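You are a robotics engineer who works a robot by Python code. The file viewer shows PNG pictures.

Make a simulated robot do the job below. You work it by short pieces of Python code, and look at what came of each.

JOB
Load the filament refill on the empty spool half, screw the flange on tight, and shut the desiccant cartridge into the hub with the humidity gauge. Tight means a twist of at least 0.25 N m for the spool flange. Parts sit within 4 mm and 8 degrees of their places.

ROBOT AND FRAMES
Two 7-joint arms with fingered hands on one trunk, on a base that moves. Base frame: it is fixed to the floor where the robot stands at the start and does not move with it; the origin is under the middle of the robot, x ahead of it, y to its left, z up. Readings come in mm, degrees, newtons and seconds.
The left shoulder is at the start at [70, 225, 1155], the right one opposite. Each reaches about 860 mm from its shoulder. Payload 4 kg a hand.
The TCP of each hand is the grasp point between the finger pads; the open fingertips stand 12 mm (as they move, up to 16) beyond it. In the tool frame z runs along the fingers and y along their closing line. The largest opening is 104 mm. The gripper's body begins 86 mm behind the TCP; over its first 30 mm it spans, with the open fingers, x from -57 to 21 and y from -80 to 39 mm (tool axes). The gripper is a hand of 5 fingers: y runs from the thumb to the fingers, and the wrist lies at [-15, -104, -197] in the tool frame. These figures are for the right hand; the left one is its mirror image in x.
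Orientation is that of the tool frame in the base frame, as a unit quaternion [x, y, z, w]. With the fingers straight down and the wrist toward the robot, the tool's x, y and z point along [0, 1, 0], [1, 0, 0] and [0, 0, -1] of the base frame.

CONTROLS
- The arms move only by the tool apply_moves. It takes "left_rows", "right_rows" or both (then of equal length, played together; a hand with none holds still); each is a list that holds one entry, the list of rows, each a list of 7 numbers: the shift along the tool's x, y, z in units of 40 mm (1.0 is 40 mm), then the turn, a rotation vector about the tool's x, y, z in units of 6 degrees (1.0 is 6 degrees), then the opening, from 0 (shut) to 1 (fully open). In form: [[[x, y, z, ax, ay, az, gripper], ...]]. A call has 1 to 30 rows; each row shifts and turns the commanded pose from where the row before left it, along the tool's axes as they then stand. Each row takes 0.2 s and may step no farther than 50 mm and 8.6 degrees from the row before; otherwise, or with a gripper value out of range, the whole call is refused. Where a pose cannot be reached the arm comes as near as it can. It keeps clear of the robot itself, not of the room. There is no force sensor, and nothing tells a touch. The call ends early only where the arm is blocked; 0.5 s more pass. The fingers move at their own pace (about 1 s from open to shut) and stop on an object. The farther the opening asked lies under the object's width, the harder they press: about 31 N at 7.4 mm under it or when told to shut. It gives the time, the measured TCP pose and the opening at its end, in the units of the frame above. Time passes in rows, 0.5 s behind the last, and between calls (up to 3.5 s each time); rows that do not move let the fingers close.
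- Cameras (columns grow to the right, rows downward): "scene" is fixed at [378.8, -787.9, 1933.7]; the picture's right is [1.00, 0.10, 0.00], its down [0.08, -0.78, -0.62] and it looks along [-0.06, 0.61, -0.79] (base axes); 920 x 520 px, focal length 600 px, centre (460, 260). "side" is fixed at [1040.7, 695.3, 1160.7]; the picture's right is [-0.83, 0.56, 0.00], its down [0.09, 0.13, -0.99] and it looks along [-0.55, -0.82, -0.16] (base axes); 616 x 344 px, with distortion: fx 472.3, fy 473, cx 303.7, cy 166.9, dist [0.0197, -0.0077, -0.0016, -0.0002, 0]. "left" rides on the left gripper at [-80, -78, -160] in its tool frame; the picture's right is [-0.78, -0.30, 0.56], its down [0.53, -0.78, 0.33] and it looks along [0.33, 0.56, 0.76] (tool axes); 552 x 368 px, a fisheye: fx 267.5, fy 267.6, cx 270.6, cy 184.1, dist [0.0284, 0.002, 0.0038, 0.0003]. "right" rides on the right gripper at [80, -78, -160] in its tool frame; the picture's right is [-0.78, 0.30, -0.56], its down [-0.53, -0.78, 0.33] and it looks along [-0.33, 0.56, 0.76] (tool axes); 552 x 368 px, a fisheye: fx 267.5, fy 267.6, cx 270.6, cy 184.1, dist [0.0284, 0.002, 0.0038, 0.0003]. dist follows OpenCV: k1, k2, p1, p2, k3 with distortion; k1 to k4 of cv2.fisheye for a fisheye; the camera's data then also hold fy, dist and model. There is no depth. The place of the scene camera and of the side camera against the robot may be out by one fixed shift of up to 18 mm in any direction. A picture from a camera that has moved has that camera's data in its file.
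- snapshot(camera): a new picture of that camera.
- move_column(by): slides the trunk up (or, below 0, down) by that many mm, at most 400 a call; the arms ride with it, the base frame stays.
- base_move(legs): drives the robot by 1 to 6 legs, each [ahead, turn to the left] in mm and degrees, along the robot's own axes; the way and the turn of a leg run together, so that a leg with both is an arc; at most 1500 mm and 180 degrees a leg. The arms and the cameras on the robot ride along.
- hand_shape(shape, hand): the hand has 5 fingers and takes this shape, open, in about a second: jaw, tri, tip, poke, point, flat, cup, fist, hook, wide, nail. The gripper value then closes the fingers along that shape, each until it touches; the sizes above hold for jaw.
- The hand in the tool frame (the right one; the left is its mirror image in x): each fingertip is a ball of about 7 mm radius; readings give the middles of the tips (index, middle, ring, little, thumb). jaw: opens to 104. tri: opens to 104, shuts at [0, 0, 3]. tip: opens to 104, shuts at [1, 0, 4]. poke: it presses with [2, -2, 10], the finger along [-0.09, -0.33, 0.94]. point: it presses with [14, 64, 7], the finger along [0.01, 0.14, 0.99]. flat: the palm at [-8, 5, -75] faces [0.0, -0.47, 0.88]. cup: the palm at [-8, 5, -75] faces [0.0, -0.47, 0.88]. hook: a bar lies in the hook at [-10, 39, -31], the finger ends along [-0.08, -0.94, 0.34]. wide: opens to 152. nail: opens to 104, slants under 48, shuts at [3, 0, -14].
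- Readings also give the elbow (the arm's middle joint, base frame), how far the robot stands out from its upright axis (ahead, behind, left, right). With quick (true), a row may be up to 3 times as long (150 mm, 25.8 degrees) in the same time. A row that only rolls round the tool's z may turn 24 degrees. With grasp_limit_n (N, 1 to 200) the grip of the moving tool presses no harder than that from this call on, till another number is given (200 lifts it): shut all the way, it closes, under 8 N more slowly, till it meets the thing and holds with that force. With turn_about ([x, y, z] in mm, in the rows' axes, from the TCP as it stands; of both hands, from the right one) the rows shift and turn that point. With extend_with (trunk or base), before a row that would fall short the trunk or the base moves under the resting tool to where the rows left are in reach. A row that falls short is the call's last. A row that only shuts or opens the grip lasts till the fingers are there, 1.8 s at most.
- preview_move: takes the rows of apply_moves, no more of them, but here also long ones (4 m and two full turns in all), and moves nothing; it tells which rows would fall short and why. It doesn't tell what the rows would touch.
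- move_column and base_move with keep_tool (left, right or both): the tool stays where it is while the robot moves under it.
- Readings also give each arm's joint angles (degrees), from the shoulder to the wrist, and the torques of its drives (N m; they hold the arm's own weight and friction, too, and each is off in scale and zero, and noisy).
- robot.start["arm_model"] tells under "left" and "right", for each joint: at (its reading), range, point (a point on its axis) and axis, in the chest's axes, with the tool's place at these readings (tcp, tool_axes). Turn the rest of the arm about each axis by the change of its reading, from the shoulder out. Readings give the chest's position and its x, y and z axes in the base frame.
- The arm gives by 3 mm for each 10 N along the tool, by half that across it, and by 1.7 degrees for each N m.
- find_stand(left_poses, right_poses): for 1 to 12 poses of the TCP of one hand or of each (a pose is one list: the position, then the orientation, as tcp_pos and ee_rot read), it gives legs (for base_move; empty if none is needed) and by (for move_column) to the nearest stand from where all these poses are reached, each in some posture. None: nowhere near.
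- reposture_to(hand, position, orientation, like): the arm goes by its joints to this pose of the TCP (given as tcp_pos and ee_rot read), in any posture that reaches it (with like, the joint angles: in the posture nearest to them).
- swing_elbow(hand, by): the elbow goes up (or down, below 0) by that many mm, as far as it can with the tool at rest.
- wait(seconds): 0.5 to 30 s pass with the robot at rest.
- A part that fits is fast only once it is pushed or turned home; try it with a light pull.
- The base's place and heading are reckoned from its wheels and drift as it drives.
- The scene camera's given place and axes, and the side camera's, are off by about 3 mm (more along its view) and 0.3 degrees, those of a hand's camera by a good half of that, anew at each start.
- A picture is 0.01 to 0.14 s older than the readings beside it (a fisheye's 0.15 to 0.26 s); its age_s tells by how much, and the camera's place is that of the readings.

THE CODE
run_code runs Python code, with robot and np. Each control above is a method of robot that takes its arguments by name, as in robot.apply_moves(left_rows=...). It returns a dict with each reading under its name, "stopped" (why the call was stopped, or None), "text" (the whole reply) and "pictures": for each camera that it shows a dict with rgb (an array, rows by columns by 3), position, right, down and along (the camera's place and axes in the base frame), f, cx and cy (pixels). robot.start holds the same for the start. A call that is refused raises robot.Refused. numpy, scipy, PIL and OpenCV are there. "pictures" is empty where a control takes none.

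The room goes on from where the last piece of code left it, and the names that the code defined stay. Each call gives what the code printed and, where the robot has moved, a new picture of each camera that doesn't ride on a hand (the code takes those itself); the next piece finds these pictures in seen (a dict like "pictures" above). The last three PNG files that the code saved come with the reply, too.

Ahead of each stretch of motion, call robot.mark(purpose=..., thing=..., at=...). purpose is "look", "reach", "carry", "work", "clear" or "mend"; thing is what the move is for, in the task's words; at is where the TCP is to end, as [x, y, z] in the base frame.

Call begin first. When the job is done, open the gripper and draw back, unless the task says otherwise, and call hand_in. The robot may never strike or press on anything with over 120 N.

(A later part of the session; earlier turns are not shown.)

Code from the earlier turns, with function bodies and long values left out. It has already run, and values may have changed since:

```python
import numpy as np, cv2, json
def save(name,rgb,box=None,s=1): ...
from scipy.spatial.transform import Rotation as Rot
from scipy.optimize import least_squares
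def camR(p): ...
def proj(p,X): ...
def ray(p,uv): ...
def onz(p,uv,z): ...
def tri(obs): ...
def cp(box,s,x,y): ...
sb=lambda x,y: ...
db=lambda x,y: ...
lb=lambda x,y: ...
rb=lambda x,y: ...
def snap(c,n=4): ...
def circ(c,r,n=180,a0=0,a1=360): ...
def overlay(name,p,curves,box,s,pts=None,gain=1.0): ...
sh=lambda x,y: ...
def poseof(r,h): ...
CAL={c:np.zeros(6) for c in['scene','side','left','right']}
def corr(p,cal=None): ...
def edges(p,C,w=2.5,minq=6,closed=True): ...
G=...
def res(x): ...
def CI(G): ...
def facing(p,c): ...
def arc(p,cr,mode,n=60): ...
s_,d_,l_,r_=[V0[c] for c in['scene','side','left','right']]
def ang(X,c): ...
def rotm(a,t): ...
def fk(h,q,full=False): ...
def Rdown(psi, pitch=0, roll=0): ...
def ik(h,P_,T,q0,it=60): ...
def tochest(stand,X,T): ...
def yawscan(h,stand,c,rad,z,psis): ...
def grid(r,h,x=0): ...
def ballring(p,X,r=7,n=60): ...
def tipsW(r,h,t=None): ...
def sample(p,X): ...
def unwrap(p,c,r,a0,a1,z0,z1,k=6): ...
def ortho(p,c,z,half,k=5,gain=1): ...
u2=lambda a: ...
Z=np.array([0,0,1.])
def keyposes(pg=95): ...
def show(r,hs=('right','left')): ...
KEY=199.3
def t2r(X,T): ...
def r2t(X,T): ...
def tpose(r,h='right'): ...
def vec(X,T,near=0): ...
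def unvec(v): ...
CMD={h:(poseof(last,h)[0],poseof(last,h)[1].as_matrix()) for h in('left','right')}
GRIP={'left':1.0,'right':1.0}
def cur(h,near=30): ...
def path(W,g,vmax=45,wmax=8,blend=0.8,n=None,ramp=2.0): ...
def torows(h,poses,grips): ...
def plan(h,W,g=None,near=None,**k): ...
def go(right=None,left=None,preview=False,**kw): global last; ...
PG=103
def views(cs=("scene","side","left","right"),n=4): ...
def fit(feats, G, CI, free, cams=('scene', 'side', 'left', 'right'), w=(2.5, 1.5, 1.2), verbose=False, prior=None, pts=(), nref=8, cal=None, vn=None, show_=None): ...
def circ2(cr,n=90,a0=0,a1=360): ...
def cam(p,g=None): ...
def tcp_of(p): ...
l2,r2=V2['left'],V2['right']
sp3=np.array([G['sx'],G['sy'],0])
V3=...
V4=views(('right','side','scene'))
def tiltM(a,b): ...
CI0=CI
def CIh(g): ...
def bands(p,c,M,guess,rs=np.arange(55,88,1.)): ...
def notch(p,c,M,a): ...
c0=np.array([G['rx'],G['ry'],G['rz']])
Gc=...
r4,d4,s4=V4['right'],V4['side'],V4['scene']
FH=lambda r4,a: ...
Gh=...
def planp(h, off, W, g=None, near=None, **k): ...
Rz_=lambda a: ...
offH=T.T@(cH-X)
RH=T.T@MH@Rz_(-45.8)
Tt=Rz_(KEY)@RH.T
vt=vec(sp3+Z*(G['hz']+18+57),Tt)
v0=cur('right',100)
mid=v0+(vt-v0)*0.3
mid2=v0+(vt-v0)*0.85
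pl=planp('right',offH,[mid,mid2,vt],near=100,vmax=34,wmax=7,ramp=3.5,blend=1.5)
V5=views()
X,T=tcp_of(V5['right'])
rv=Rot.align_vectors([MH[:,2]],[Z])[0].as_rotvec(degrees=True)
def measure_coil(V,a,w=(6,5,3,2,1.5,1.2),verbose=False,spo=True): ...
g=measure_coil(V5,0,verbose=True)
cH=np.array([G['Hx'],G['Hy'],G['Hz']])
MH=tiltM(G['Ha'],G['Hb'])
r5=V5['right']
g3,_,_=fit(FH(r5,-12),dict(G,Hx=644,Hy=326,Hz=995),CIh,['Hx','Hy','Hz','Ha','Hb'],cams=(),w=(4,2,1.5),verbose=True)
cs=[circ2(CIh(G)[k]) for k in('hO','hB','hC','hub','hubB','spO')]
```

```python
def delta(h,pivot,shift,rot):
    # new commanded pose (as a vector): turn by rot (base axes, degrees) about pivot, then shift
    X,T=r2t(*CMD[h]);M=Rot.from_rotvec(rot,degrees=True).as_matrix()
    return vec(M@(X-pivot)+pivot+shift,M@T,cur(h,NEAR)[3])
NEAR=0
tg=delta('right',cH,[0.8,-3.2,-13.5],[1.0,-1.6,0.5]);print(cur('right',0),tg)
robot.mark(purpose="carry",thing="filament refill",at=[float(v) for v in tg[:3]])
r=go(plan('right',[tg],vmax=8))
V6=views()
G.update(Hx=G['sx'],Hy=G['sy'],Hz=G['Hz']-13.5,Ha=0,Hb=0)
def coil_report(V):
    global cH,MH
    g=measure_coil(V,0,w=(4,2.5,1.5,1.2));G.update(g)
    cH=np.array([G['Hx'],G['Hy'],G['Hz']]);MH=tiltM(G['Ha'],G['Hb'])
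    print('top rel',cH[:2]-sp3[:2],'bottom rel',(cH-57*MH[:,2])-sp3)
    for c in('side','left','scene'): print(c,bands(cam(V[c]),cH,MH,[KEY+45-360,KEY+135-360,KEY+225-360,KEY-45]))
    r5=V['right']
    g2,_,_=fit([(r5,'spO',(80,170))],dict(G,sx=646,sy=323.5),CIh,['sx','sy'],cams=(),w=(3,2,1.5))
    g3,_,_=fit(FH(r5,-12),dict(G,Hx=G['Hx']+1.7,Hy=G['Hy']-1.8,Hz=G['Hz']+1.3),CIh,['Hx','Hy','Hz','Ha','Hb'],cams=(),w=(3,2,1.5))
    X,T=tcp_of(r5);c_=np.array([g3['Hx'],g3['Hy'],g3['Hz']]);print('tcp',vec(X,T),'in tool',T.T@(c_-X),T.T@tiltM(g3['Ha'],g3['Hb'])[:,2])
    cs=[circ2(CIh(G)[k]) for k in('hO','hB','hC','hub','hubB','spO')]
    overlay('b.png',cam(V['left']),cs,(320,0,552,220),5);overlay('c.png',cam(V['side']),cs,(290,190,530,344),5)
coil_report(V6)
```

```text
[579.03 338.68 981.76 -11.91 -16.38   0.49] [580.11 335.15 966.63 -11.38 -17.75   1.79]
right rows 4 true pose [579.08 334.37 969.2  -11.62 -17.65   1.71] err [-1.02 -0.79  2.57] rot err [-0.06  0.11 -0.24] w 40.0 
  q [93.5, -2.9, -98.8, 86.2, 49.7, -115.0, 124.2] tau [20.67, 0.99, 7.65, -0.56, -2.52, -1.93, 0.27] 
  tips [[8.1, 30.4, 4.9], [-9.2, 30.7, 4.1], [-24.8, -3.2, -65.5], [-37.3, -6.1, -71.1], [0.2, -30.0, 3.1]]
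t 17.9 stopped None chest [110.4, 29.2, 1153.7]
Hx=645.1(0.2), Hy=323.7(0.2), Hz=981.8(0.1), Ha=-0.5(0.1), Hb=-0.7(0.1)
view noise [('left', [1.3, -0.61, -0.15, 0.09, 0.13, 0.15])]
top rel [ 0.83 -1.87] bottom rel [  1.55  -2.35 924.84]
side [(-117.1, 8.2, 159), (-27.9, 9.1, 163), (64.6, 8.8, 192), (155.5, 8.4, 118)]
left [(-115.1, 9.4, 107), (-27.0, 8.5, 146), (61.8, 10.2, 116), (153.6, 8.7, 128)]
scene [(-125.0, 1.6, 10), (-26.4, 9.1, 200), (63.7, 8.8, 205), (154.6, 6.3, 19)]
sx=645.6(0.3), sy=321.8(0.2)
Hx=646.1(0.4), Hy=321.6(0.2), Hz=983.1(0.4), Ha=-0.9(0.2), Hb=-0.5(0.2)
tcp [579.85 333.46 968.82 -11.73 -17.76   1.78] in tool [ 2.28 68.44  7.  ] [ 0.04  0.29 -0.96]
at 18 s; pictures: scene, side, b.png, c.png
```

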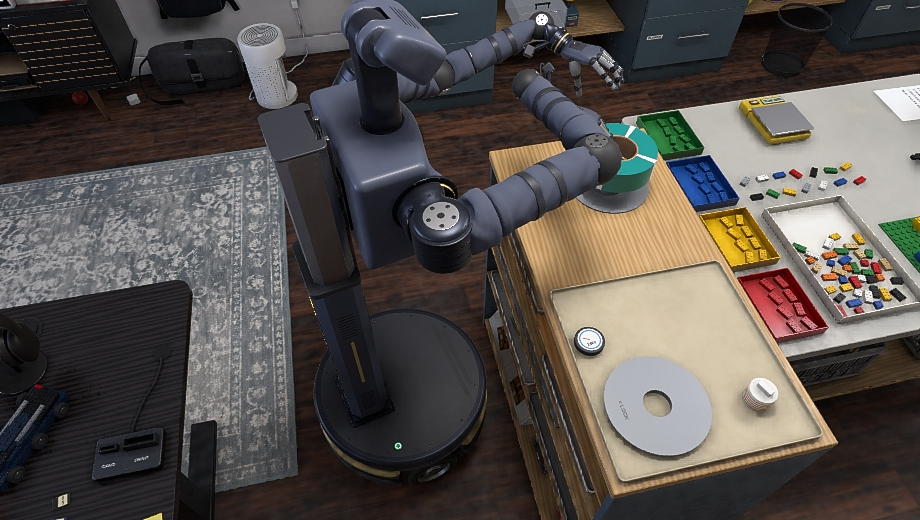

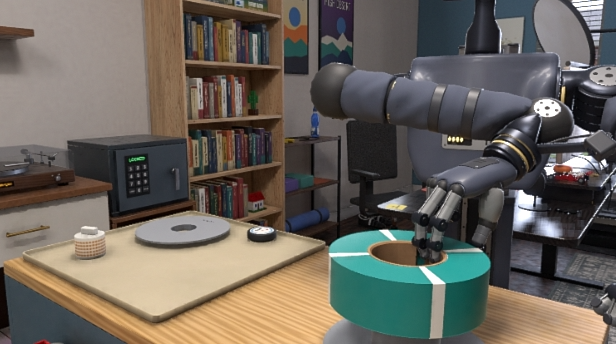

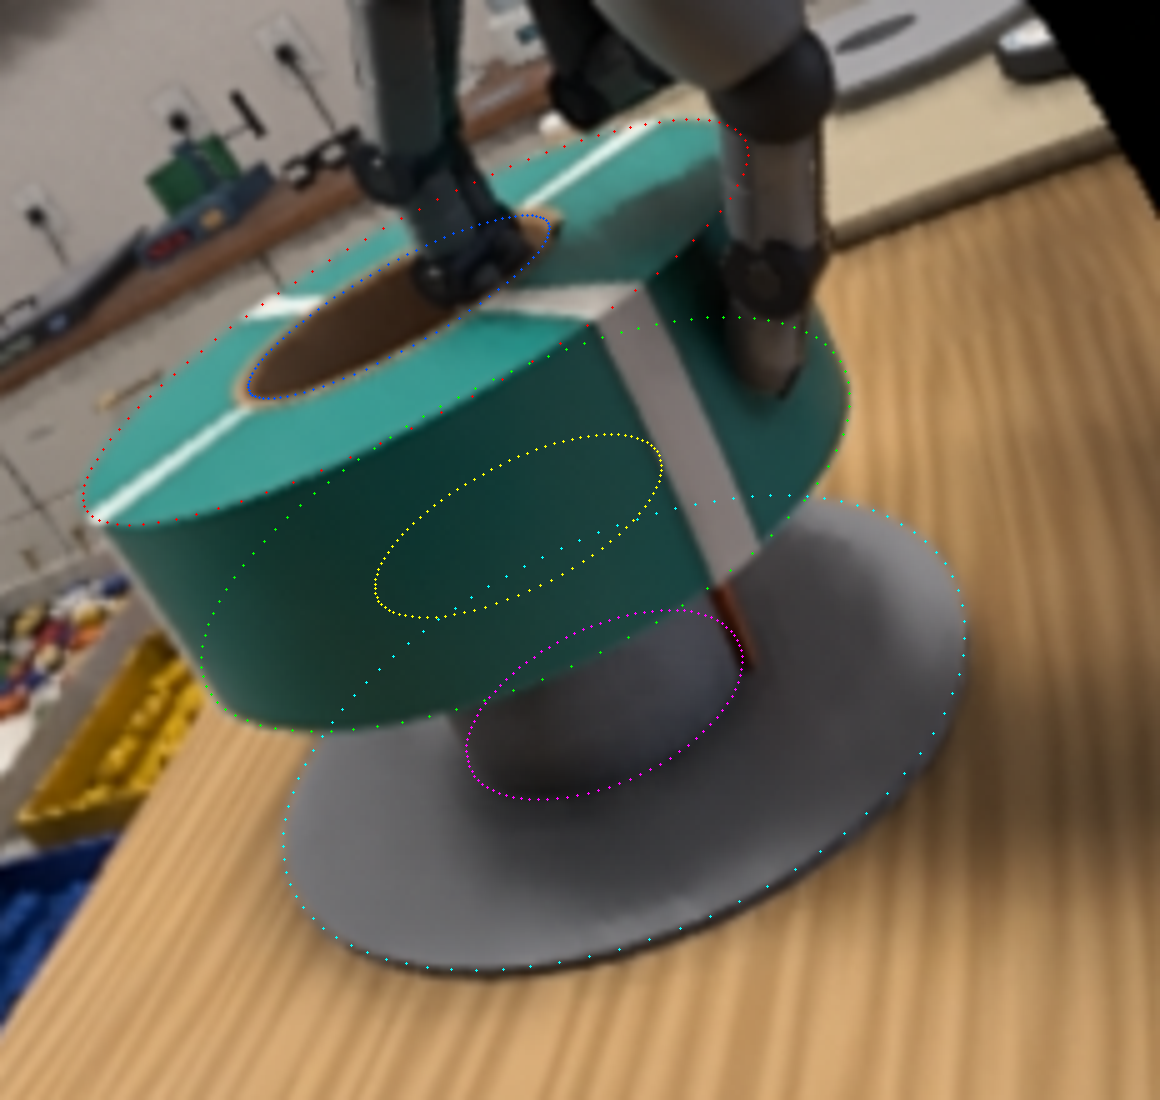

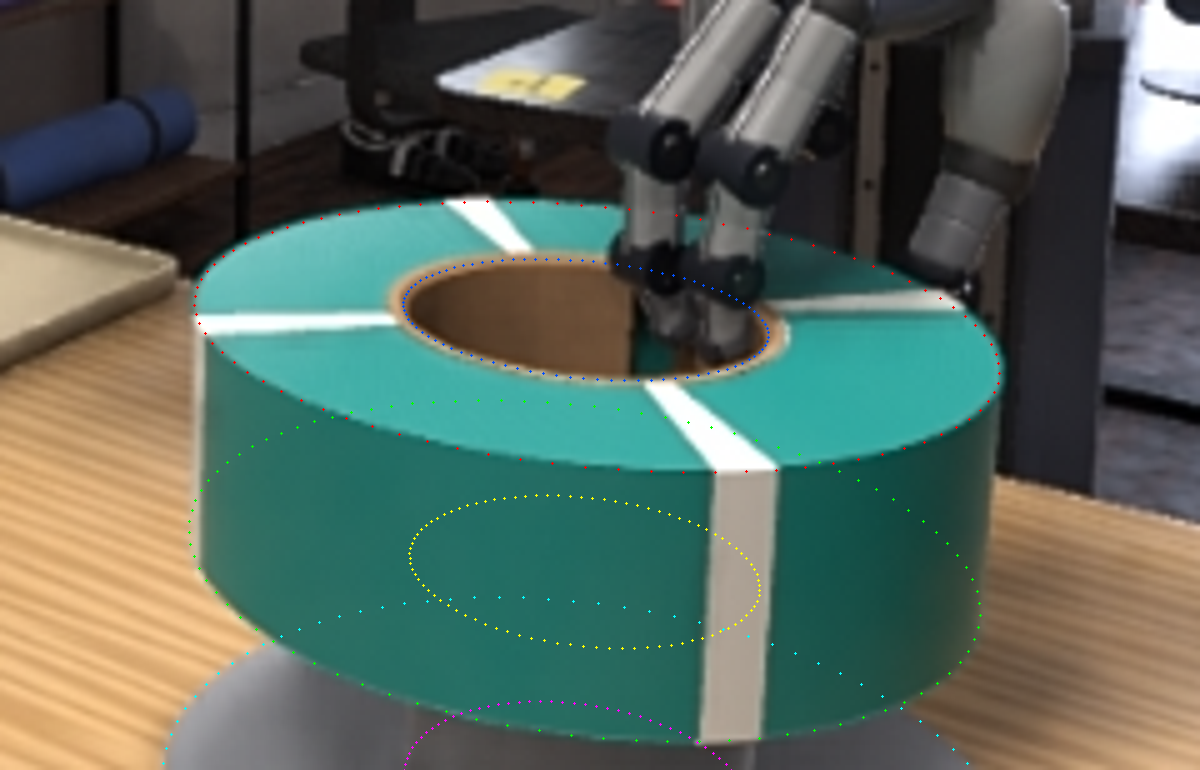

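```python
def curve(q,ci,spec,n):
    # spec: ('c',name,a0,a1) circle arc, or ('s',top,bottom,side,t0,t1) outline of a cylinder
    if spec[0]=='c': return circ2(ci[spec[1]],n,spec[2],spec[3])
    A,B=ci[spec[1]],ci[spec[2]];a=np.array(A[0],float);b=np.array(B[0],float);ax=(a-b)/np.linalg.norm(a-b)
    v=q['position']-a;v-=ax*(v@ax);d=np.linalg.norm(v);v/=d;s=np.cross(ax,v)*spec[3];k=A[1]/d
    o=A[1]*(k*v+np.sqrt(1-k*k)*s);t=np.linspace(spec[4],spec[5],n)[:,None]
    return a+(b-a)*t+o
def fit2(feats,G,CI,free,vn=(),sig=(.6,.1),w=(2.5,1.5,1.2),nref=10,prior=None,verbose=True,draw=None):
    G=dict(G);nz={id(p):np.array(p.get('nz',np.zeros(6))) for p in vn}
    def camx(p,g,nz):
        q=corr(p,CAL[p['name']]+nz.get(id(p),p.get('nz',0)))
        if 'frame' in p:
            Rz=rotm([0,0,1],np.radians(g['oa']));c0=np.array([650,0,0.])
            q['position']=Rz@(q['position']-c0)+c0+[g['ox'],g['oy'],0]
            for n in('right','down','along'): q[n]=Rz@q[n]
        return q
    for wi in w:
        obs=[];ci=CI(G)
        for p,spec in feats:
            q=camx(p,G,nz);ln=np.linalg.norm(np.diff(proj(q,curve(q,ci,spec,100)),axis=0),axis=1).sum();n=int(np.clip(ln/1.5,8,70))
            e,nn,ok=edges(q,curve(q,ci,spec,n),wi,minq=4);p['sm']=q['sm'];obs.append((p,spec,n,e,nn,ok))
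        def unpack(x):
            g=dict(G);g.update(zip(free,x[:len(free)]));return g,{id(p):x[len(free)+6*i:len(free)+6*i+6] for i,p in enumerate(vn)}
        def res(x,parts=False):
            g,z=unpack(x);ci=CI(g);r=[];cache={}
            for p,spec,n,e,nn,ok in obs:
                if id(p) not in cache: cache[id(p)]=camx(p,g,z)
                q=cache[id(p)];d=((proj(q,curve(q,ci,spec,n))-e)*nn).sum(1)[ok]
                if parts: r.append(d)
                elif len(d):
                    d=d/0.3;r.append(np.sign(d)*np.sqrt(2*(np.sqrt(1+d*d)-1))*np.sqrt(nref/max(len(d),nref)))
            if parts: return r
            for v in z.values(): r+=[v[:3]/sig[0],v[3:]/sig[1]]
            if prior: r.append(np.array([((k(g) if callable(k) else g[k])-v[0])/v[1] for k,v in prior.items()]))
            return np.concatenate(r)
        o=least_squares(res,np.concatenate([[G[k] for k in free]]+[nz[id(p)] for p in vn]),max_nfev=10)
        G,nz=unpack(o.x)
    for p in vn: p['nz']=nz[id(p)].copy()
    if verbose:
        print(' | '.join('%s %s %d/%d %.2f %.2f'%(ob[0]['name'],'_'.join(map(str,ob[1][1:4])),len(r),ob[2],np.median(r) if len(r) else 0,np.median(abs(r)) if len(r) else 0) for ob,r in zip(obs,res(o.x,True))))
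    try: sd=np.sqrt(np.diag(np.linalg.inv(o.jac.T@o.jac)))
    except: sd=np.zeros(len(o.x))
    print(', '.join('%s=%.2f(%.1f)'%(k,G[k],s) for k,s in zip(free,sd)))
    if vn: print('view noise',[(p['name'],np.round(p['nz'],2).tolist()) for p in vn])
    return G,obs
def drawobs(name,p,obs,box,s,g=None,CI_=None,gain=1):
    q=cam(p,g);ci=(CI_ or CIh)(g or G)
    ob=[o for o in obs if o[0] is p]
    return overlay(name,q,[curve(q,ci,o[1],o[2]) for o in ob],box,s,pts=np.vstack([o[3][o[5]] for o in ob]),gain=gain)
def coilF(V):
    r5,l5,d5,s5=V['right'],V['left'],V['side'],V['scene']
    F=[(l5,('c','hO',20,140)),(l5,('c','hB',70,190)),(l5,('c','hO',-50,20)),(l5,('s','hO','hB',-1,.1,.9)),(l5,('c','spO',190,250)),(l5,('c','spO',20,60)),(l5,('c','hubB',70,170)),
       (d5,('c','hO',-120,150)),(d5,('c','hB',-25,110)),(d5,('s','hO','hB',1,.05,.95)),(d5,('s','hO','hB',-1,.05,.95)),(d5,('c','hI',-100,140)),
       (s5,('c','hO',-80,70)),(s5,('c','hB',-120,-30)),(s5,('s','hO','hB',1,.1,.9)),(s5,('c','hI',-80,70)),
       (r5,('c','hO',-25,150)),(r5,('c','hB',85,150)),(r5,('c','hI',-10,140)),(r5,('s','hO','hB',-1,.1,.9)),(r5,('c','spO',85,165))]
    return F
G.update(hgt=57.1)
def CIh(g):
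    d=CI0(g);M=tiltM(g['Ha'],g['Hb']);c=np.array([g['Hx'],g['Hy'],g['Hz']]);hgt=g['hgt']
    d.update(hO=(c,g['rR'],M),hB=(c-hgt*M[:,2],g['rR'],M),hC=(c,g['rc'],M),hI=(c,g['rr'],M),hCB=(c-hgt*M[:,2],g['rc'],M));return d
g,obs=fit2(coilF(V6),G,CIh,['Hx','Hy','Hz','Ha','Hb','hgt','rR','rr'],vn=[V6['left'],V6['right']],sig=(1.5,.25),w=(3,2,1.5,1.2))
print('bottom rel',CIh(g)['hB'][0]-sp3)
# the spool as the side camera and the scene camera saw it before
g0,obs0=fit2([(d_,('s','hub','hubB',1,.05,.6)),(d_,('s','hub','hubB',-1,.05,.6)),(d_,('c','hub',130,320)),(d_,('c','spO',-95,-60)),(d_,('c','spO',170,200)),(s_,('c','spO',90,180)),(s_,('c','spO',-10,40)),(s_,('c','hubB',-170,-40))],G,CIh,['sx','sy','hR','hz'])
drawobs('a.png',V6['side'],obs,(310,210,510,344),6,g);drawobs('b.png',V6['left'],obs,(320,0,552,220),5,g);drawobs('c.png',V6['right'],obs,(100,50,400,340),4,g);
```

```text
left hO_20_140 63/70 0.51 0.51 | left hB_70_190 68/70 -0.34 0.34 | left hO_-50_20 36/41 0.05 0.23 | left hO_hB_-1 21/23 -0.20 0.22 | left spO_190_250 30/31 0.15 0.20 | left spO_20_60 17/18 0.06 0.14 | left hubB_70_170 29/33 0.02 0.36 | side hO_-120_150 61/70 0.21 0.23 | side hB_-25_110 70/70 0.14 0.34 | side hO_hB_1 27/29 0.12 0.32 | side hO_hB_-1 23/27 -0.78 0.78 | side hI_-100_140 46/70 -0.26 0.42 | scene hO_-80_70 48/55 0.64 0.64 | scene hB_-120_-30 37/37 0.45 0.45 | scene hO_hB_1 10/10 0.13 0.29 | scene hI_-80_70 25/26 0.15 0.22 | right hO_-25_150 60/70 0.02 0.22 | right hB_85_150 69/70 0.05 0.18 | right hI_-10_140 33/64 -0.05 0.14 | right hO_hB_-1 26/27 0.07 0.10 | right spO_85_165 66/70 -0.19 0.23
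Hx=644.07(0.1), Hy=324.01(0.1), Hz=982.23(0.1), Ha=-0.37(0.1), Hb=-0.35(0.1), hgt=58.09(0.1), rR=90.94(0.1), rr=42.67(0.2)
view noise [('left', [0.23, -1.99, -0.6, -0.12, 0.24, 0.34]), ('right', [-0.49, -0.31, -1.84, -0.21, -0.45, 0.12])]
bottom rel [  0.14  -1.92 924.14]
side hub_hubB_1 16/16 -0.07 0.07 | side hub_hubB_-1 15/16 -0.13 0.17 | side hub_130_320 48/54 -0.02 0.28 | side spO_-95_-60 21/21 0.00 0.10 | side spO_170_200 19/24 -0.10 0.10 | scene spO_90_180 31/33 -0.10 0.10 | scene spO_-10_40 16/18 0.10 0.10 | scene hubB_-170_-40 21/22 0.19 0.19
sx=644.05(0.1), sy=325.55(0.1), hR=40.29(0.1), hz=919.69(0.2)
at 18 s; pictures: a.png, b.png, c.png
```

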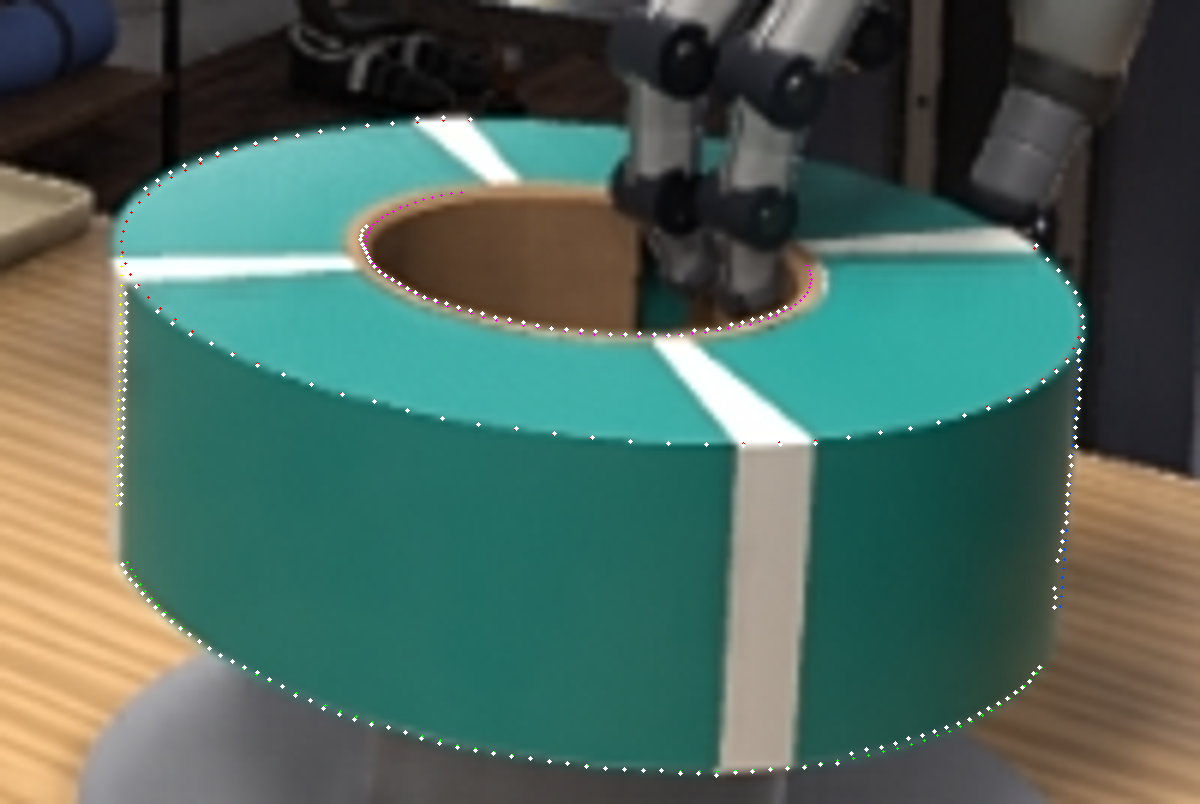

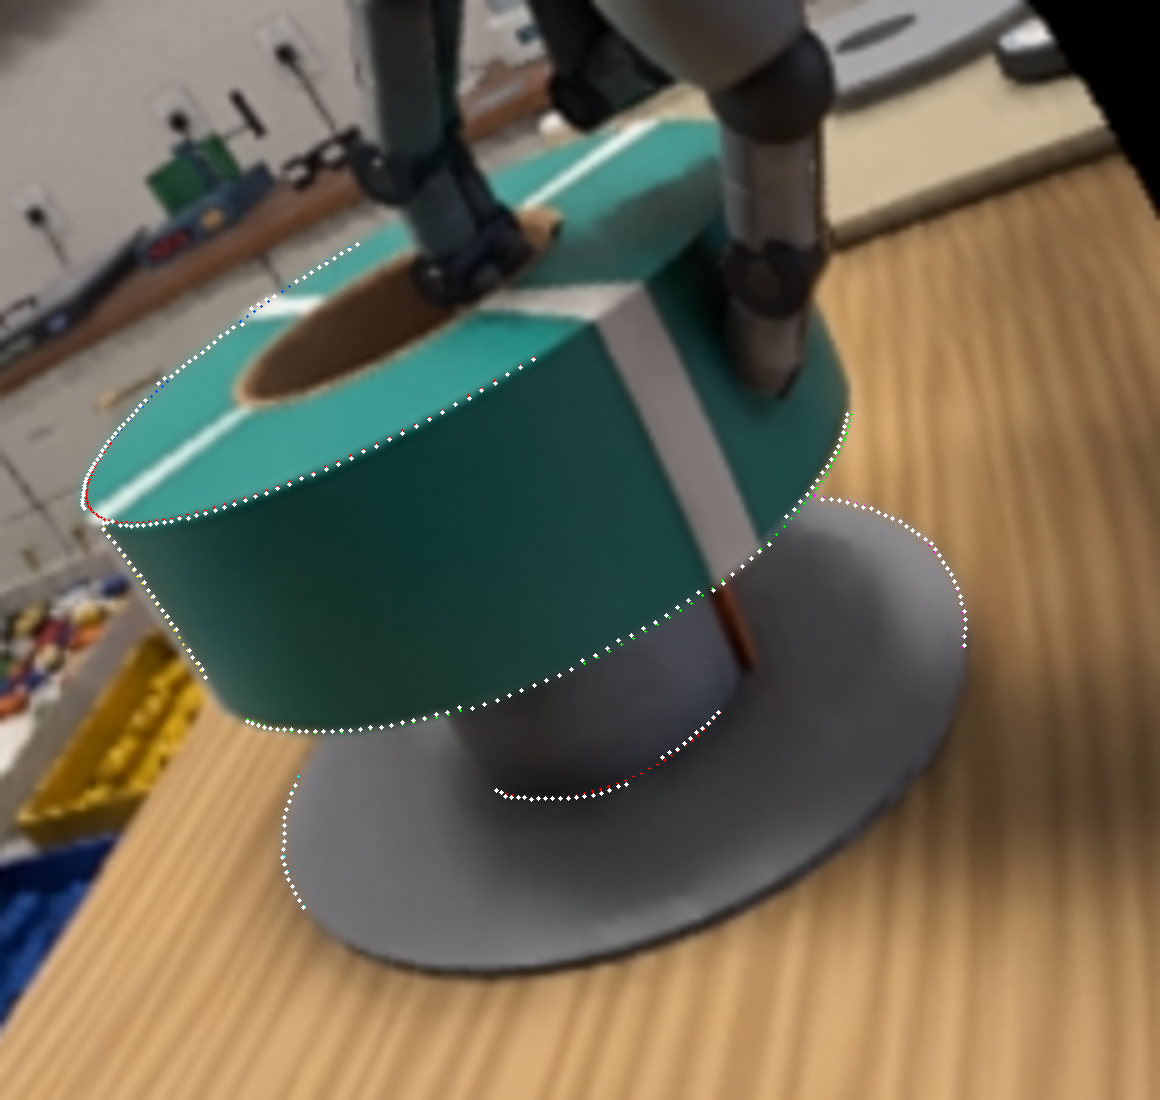

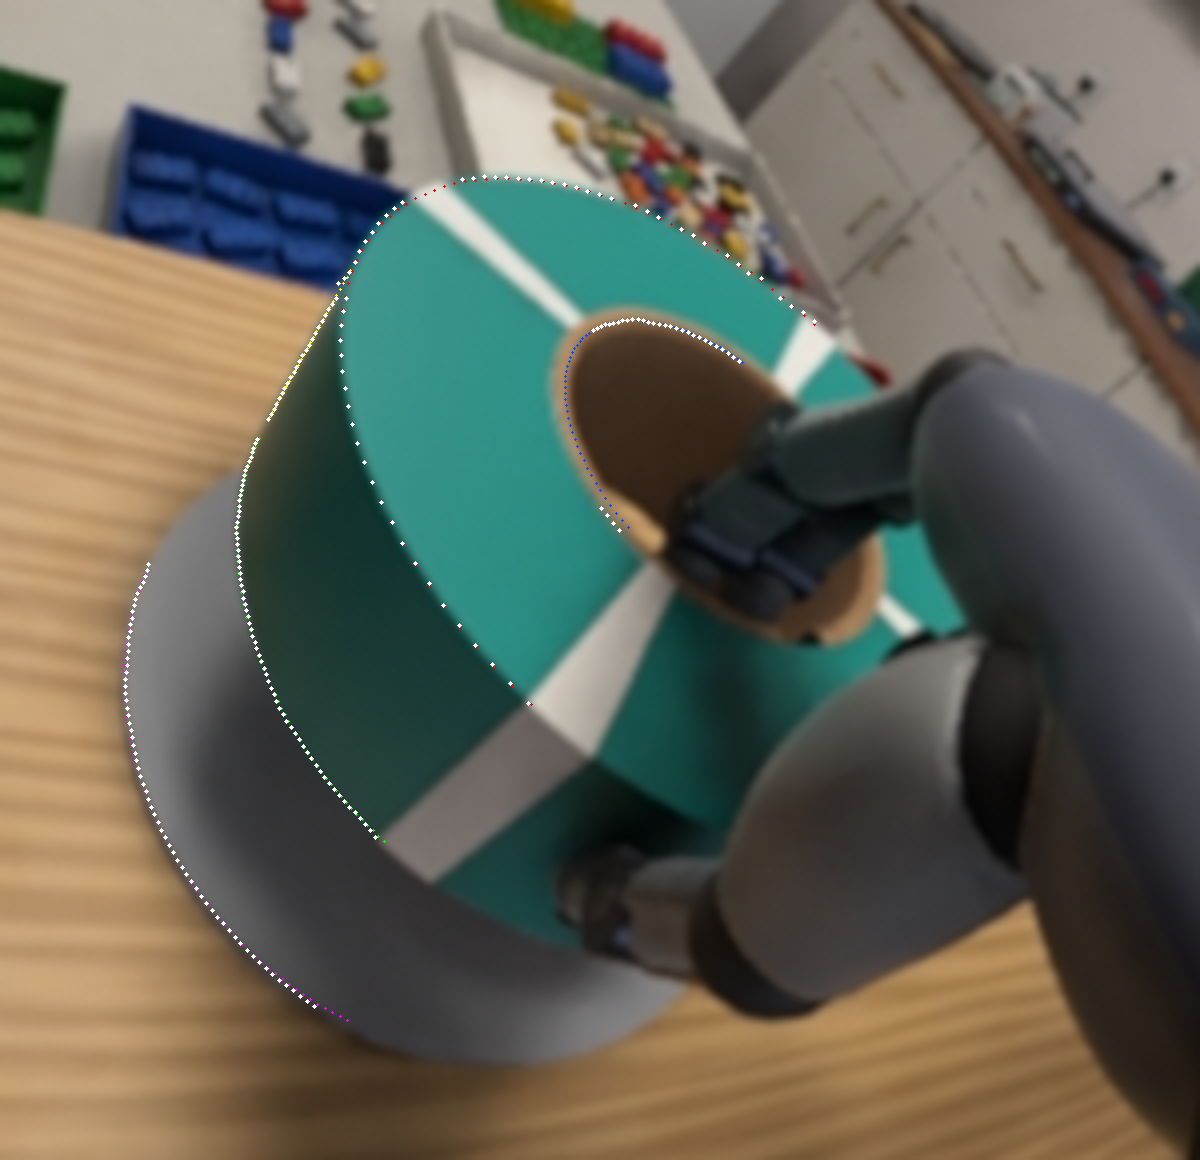

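```python
bot=cH-57*MH[:,2]
t1=delta('right',bot,[-1.1,1.7,-2],[0.5,0.5,0.4]);t2=t1+[0,0,-14,0,0,0]
robot.mark(purpose="carry",thing="filament refill",at=[float(v) for v in t2[:3]])
r=go(plan('right',[t1,t2],vmax=[1.8,3.5],blend=.3,ramp=1))
V7=views()
G.update(Hx=G['sx'],Hy=G['sy'],Hz=G['Hz']-16,Ha=0,Hb=0)
coil_report(V7)
```

```text
right rows 6 true pose [579.71 336.27 952.3  -11.18 -17.3    1.94] err [0.4  0.24 0.99] rot err [-0.27 -0.09 -0.18] w 40.0 
  q [91.8, -2.7, -99.5, 86.4, 48.5, -113.8, 124.9] tau [20.54, -0.14, 7.87, -0.81, -2.6, -1.87, 0.29] 
  tips [[8.1, 30.4, 4.9], [-9.2, 30.7, 4.1], [-24.8, -3.2, -65.5], [-37.3, -6.1, -71.1], [0.2, -30.0, 3.1]]
t 19.4 stopped None chest [110.4, 29.1, 1153.7]
Hx=644.8(0.2), Hy=325.0(0.2), Hz=966.6(0.2), Ha=0.1(0.1), Hb=-0.0(0.1)
view noise [('left', [1.32, 0.2, -0.14, 0.02, 0.18, 0.06])]
top rel [ 0.56 -0.55] bottom rel [  0.57  -0.46 909.6 ]
side [(-116.9, 8.2, 167), (-28.2, 9.1, 170), (64.4, 8.6, 195), (154.4, 8.2, 140)]
left [(-114.2, 9.4, 117), (-26.3, 8.4, 152), (61.7, 10.0, 128), (154.0, 8.8, 130)]
scene [(-124.7, 2.1, 18), (-26.0, 8.9, 201), (63.9, 8.9, 204), (155.2, 8.9, 17)]
sx=646.4(0.3), sy=323.9(0.2)
Hx=646.1(0.4), Hy=324.2(0.2), Hz=967.8(0.4), Ha=-0.4(0.2), Hb=-0.1(0.2)
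tcp [580.17 335.41 953.87 -11.23 -17.25   2.12] in tool [ 2.34 67.92  6.63] [ 0.04  0.29 -0.95]
at 19 s; pictures: scene, side, b.png, c.png
```

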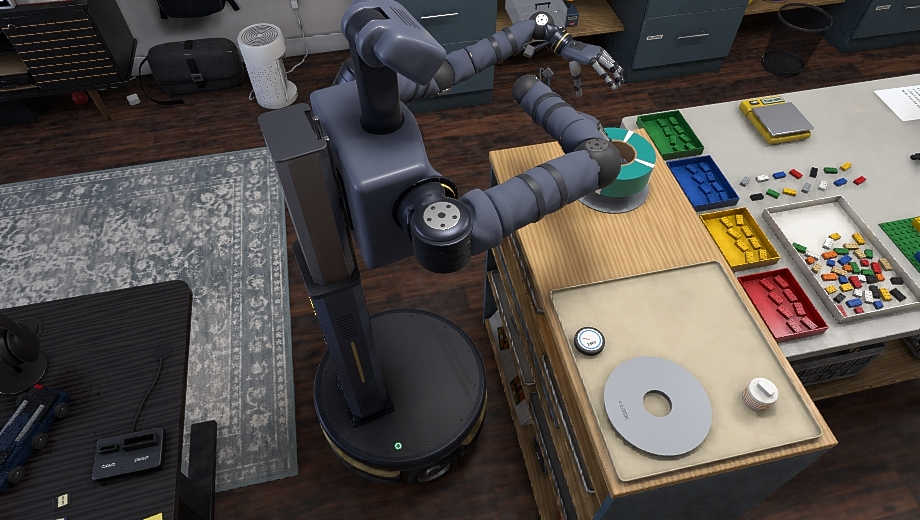

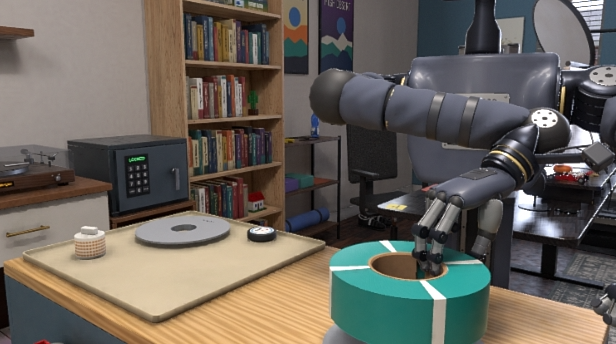

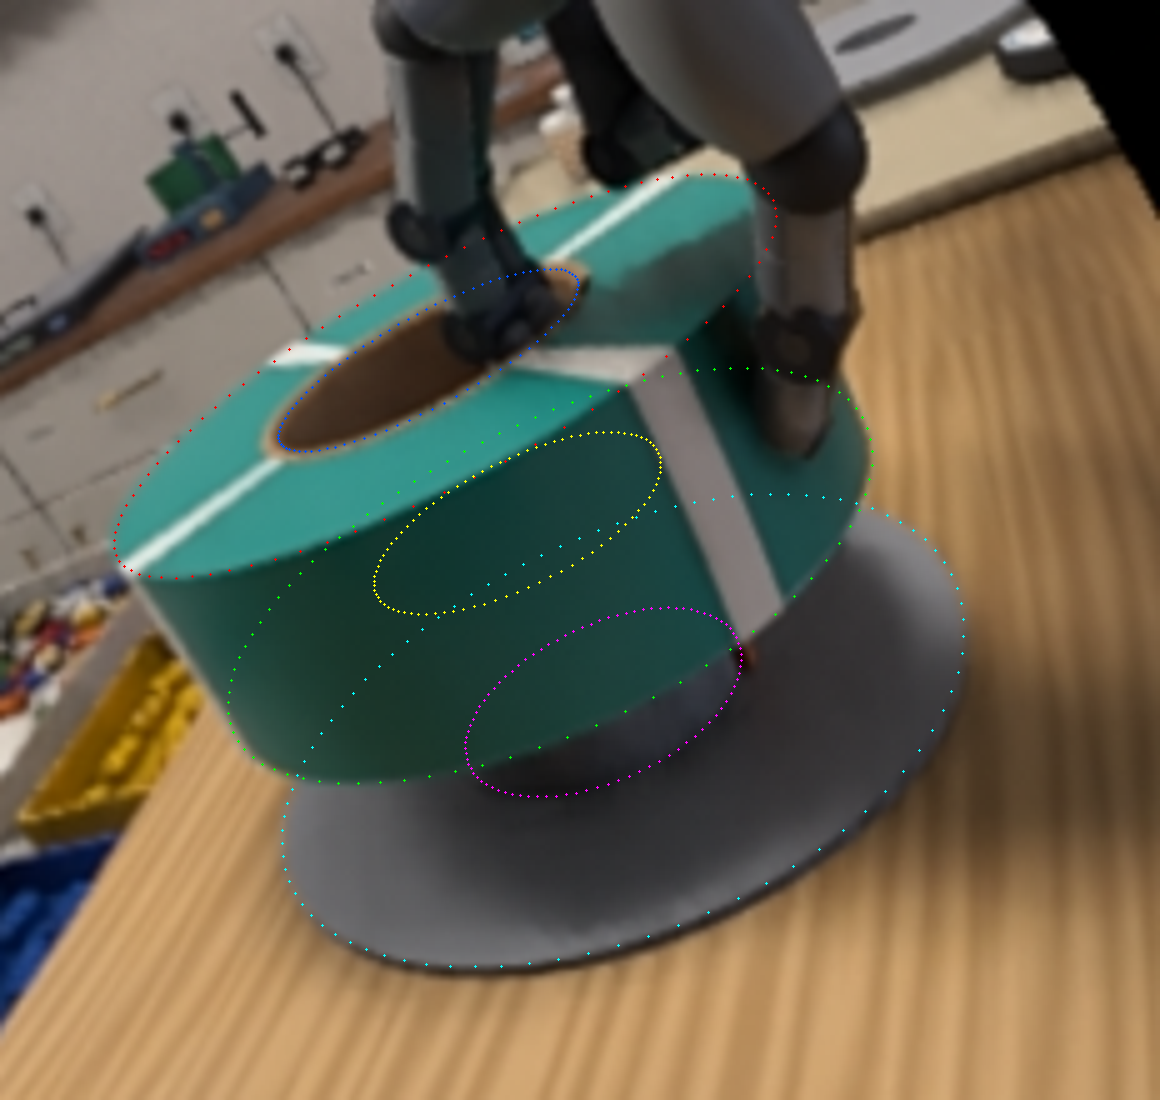

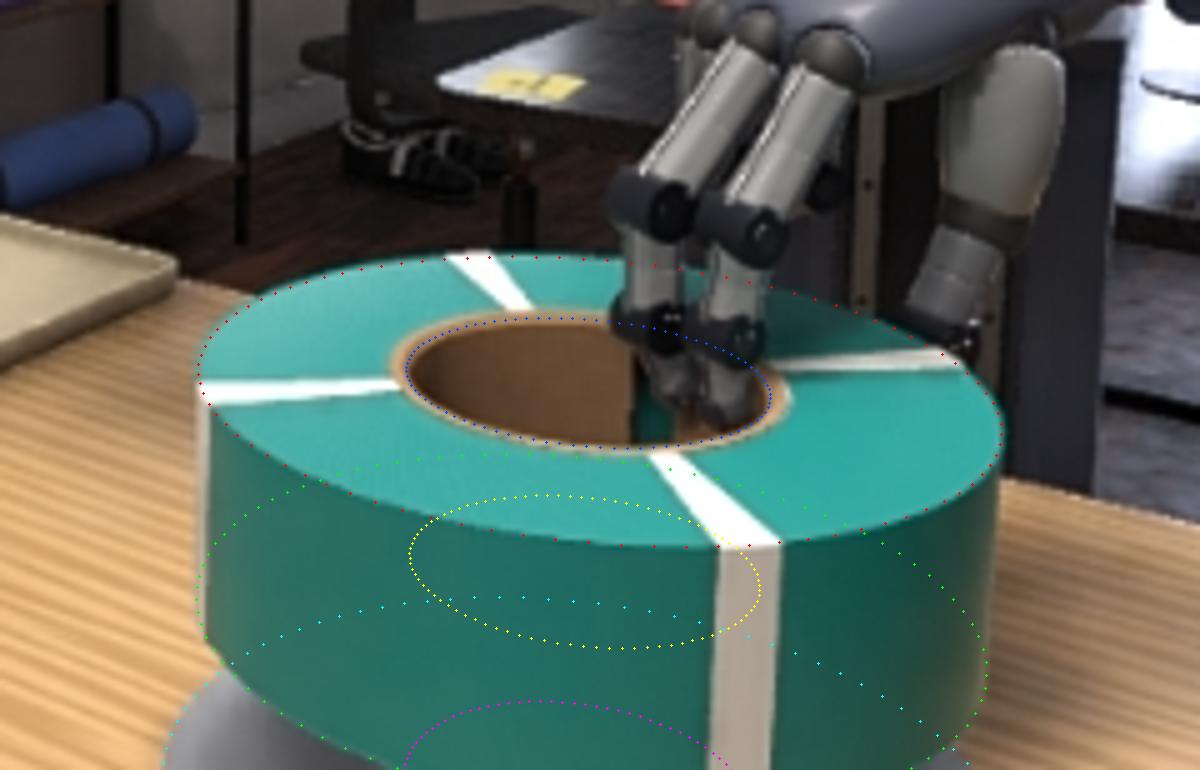

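```python
t3=cur('right',0)+[-0.3,0.3,-30,0,0,0]
robot.mark(purpose="carry",thing="filament refill",at=[float(v) for v in t3[:3]])
r=go(plan('right',[t3],vmax=8,ramp=1.5))
l8=views(('left','side'),2)
ok=abs(r['right_joint torques'][4]+2.55)<0.8
print('free',ok)
if ok:
    X,T=unvec(t3)
    r=go(([(X,T)]*3,[0,0,0]),grasp_limit_n=4)
V8=views()
G.update(Hx=G['sx'],Hy=G['sy'],Hz=920,Ha=0,Hb=0)
cs=[circ2(CIh(G)[k]) for k in('hO','hB','hC','spO')]
overlay('a.png',cam(l8['left']),cs,(320,0,552,220),4);overlay('b.png',cam(V8['left']),cs,(320,0,552,220),4);overlay('c.png',cam(V8['side']),cs,(290,190,530,344),5);
```

```text
right rows 6 true pose [577.91 336.69 925.9  -11.17 -17.46   1.95] err [-1.1   0.35  4.59] rot err [-0.28 -0.25 -0.18] w 40.0 
  q [87.5, -3.0, -99.9, 85.2, 44.3, -113.5, 125.3] tau [17.75, -0.74, 6.4, -0.16, -1.89, -1.34, 0.21] 
  tips [[8.1, 30.4, 4.9], [-8.1, 31.9, 3.4], [-24.8, -3.2, -65.5], [-37.3, -6.1, -71.1], [0.2, -30.0, 3.1]]
t 20.9 stopped None chest [110.6, 29.2, 1154.5]
free True
right rows 3 true pose [578.41 336.38 925.3  -11.23 -18.02   2.1 ] err [-0.6   0.05  3.99] rot err [-0.24 -0.83 -0.26] w 47.4 
  q [87.5, -3.2, -100.3, 85.2, 44.0, -113.6, 125.5] tau [18.33, -1.02, 6.99, 0.35, -1.62, -1.3, 0.21] 
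  tips [[8.7, 30.6, 4.6], [-8.7, 32.1, 4.1], [-25.0, -4.2, -66.5], [-37.3, -6.1, -71.1], [0.2, -33.1, 2.5]]
t 21.9 stopped None chest [111.0, 29.3, 1154.3]
at 22 s; pictures: scene, side, a.png, b.png, c.png
```

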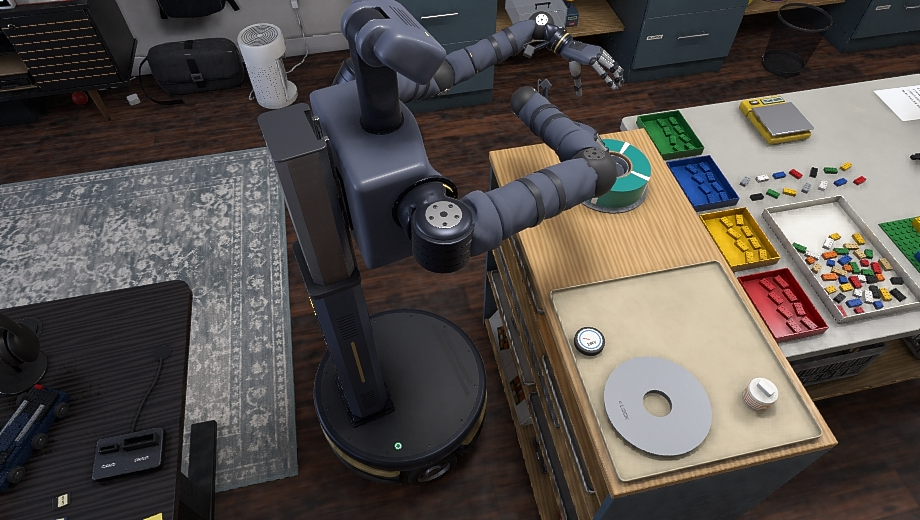

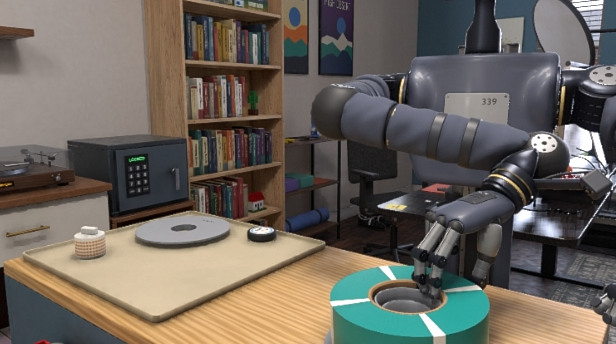

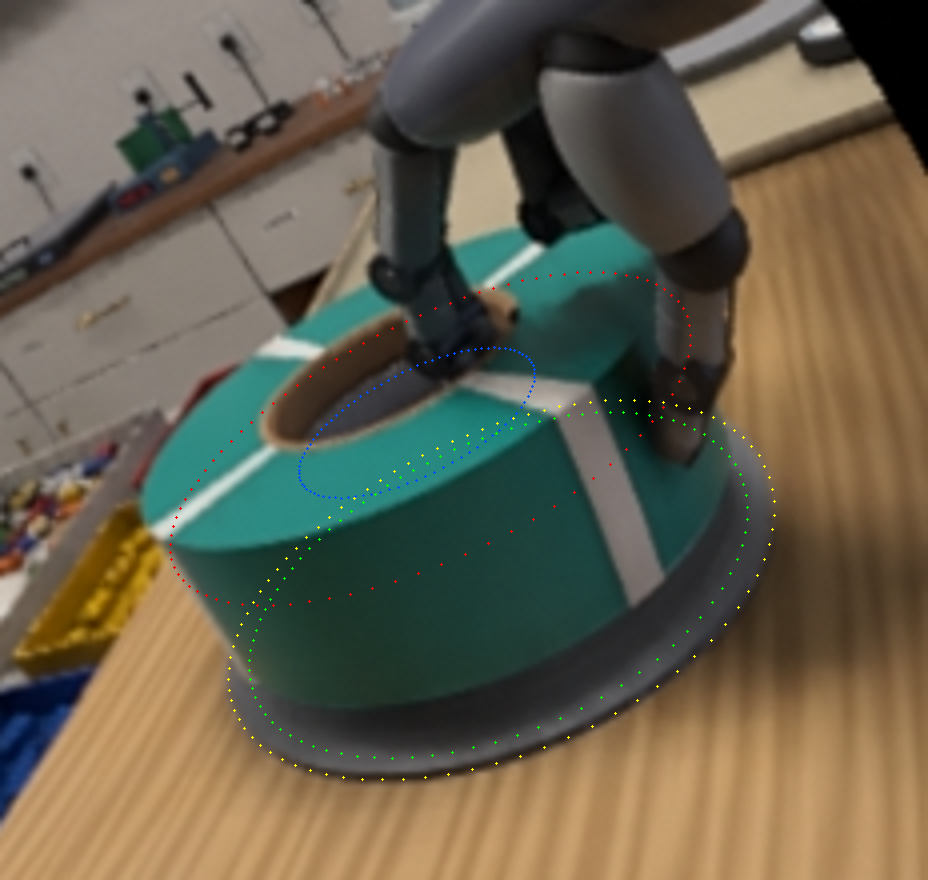

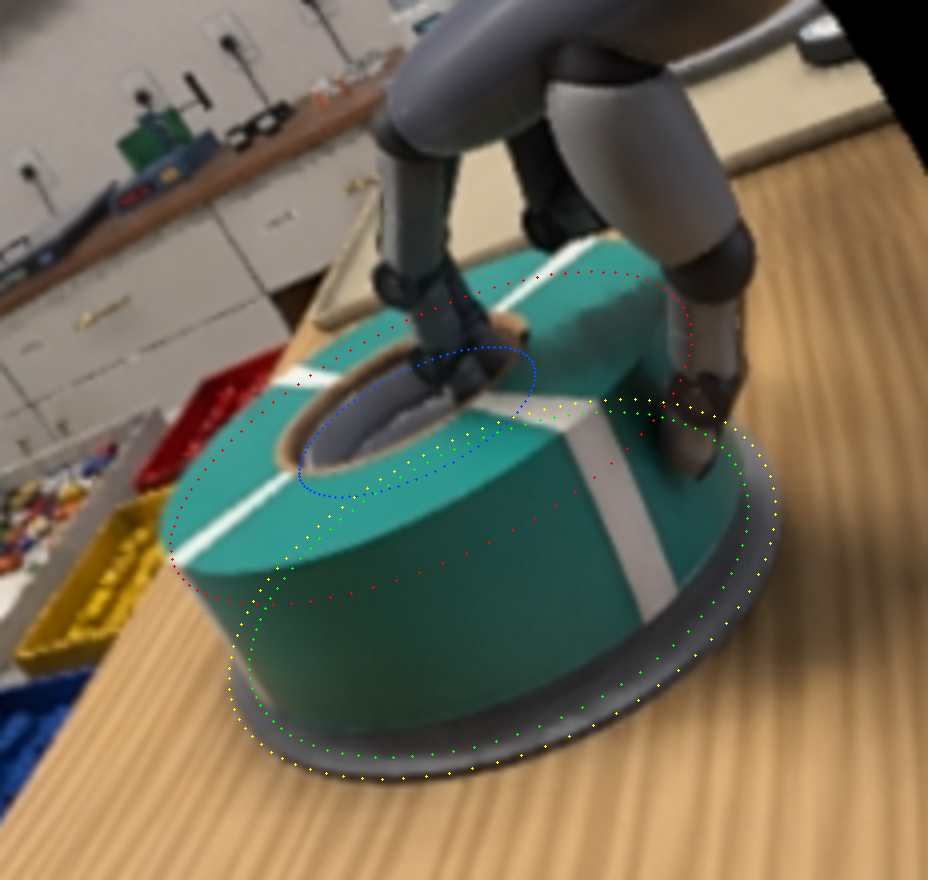

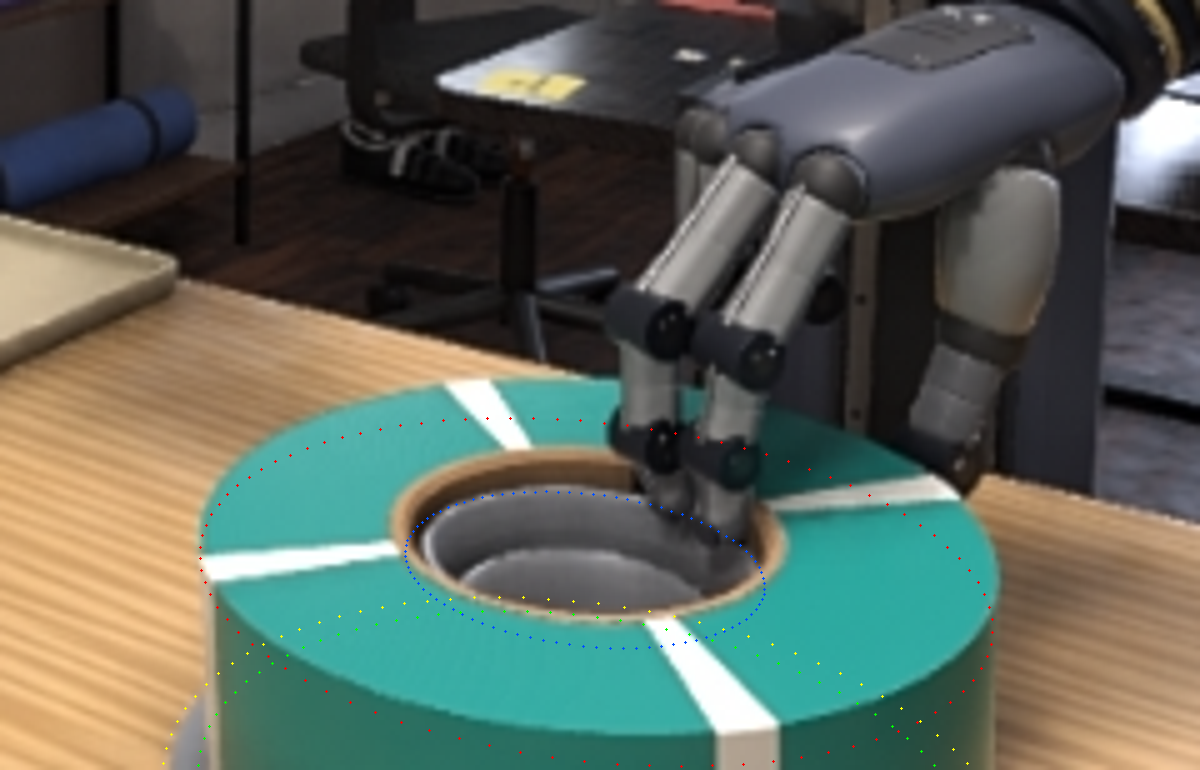

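```python
fl3=np.array([G['fx'],G['fy'],0])
v=cur('right',0);X,T=unvec(v)
PF=90
fh=np.r_[fl3+64*u2(PF)+Z*930,PF,0,0]
up=v+[0,0,55,0,0,0];mid=(up+fh)/2;mid[2]=1005
near_=fh+[0,25,40,-6,0,0]
pl=plan('right',[up,mid,near_,fh],[0.64,0.8,0.9,0.9],near=0,vmax=[25,45,45,30],blend=1.0)
print(len(pl[0]))
rr=go(pl,preview=True)
robot.mark(purpose="clear",thing="filament refill",at=[float(x) for x in v[:3]])
r=go(([(X,T)],[0.64]),grasp_limit_n=200)
V9=views(('left','side'),2)
overlay('a.png',cam(V9['left']),cs,(320,0,552,220),4);overlay('c.png',cam(V9['side']),cs,(290,190,530,344),5);
```

```text
18
every row is in reach
right fingertips at the last pose, as now bent (base frame): [[698.0, -174.0, 927.0], [714.0, -173.0, 928.0], [731.0, -209.0, 998.0], [743.0, -211.0, 1003.0], [706.0, -238.0, 929.0]]
right rows 1 true pose [578.91 336.58 923.6  -11.04 -17.36   2.33] err [-0.1   0.25  2.29] rot err [ 0.11 -0.22 -0.05] w 66.3 
  q [87.2, -2.9, -100.0, 85.2, 44.0, -113.0, 125.4] tau [14.87, 0.29, 5.6, 0.37, -0.79, -0.8, 0.13] 
  tips [[8.6, 40.3, 3.7], [-8.4, 40.6, 5.1], [-24.5, -6.9, -54.8], [-36.4, -8.9, -61.3], [0.4, -42.0, 2.6]]
t 24.1 stopped None chest [110.2, 29.1, 1154.4]
at 24 s; pictures: scene, side, a.png, c.png
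```

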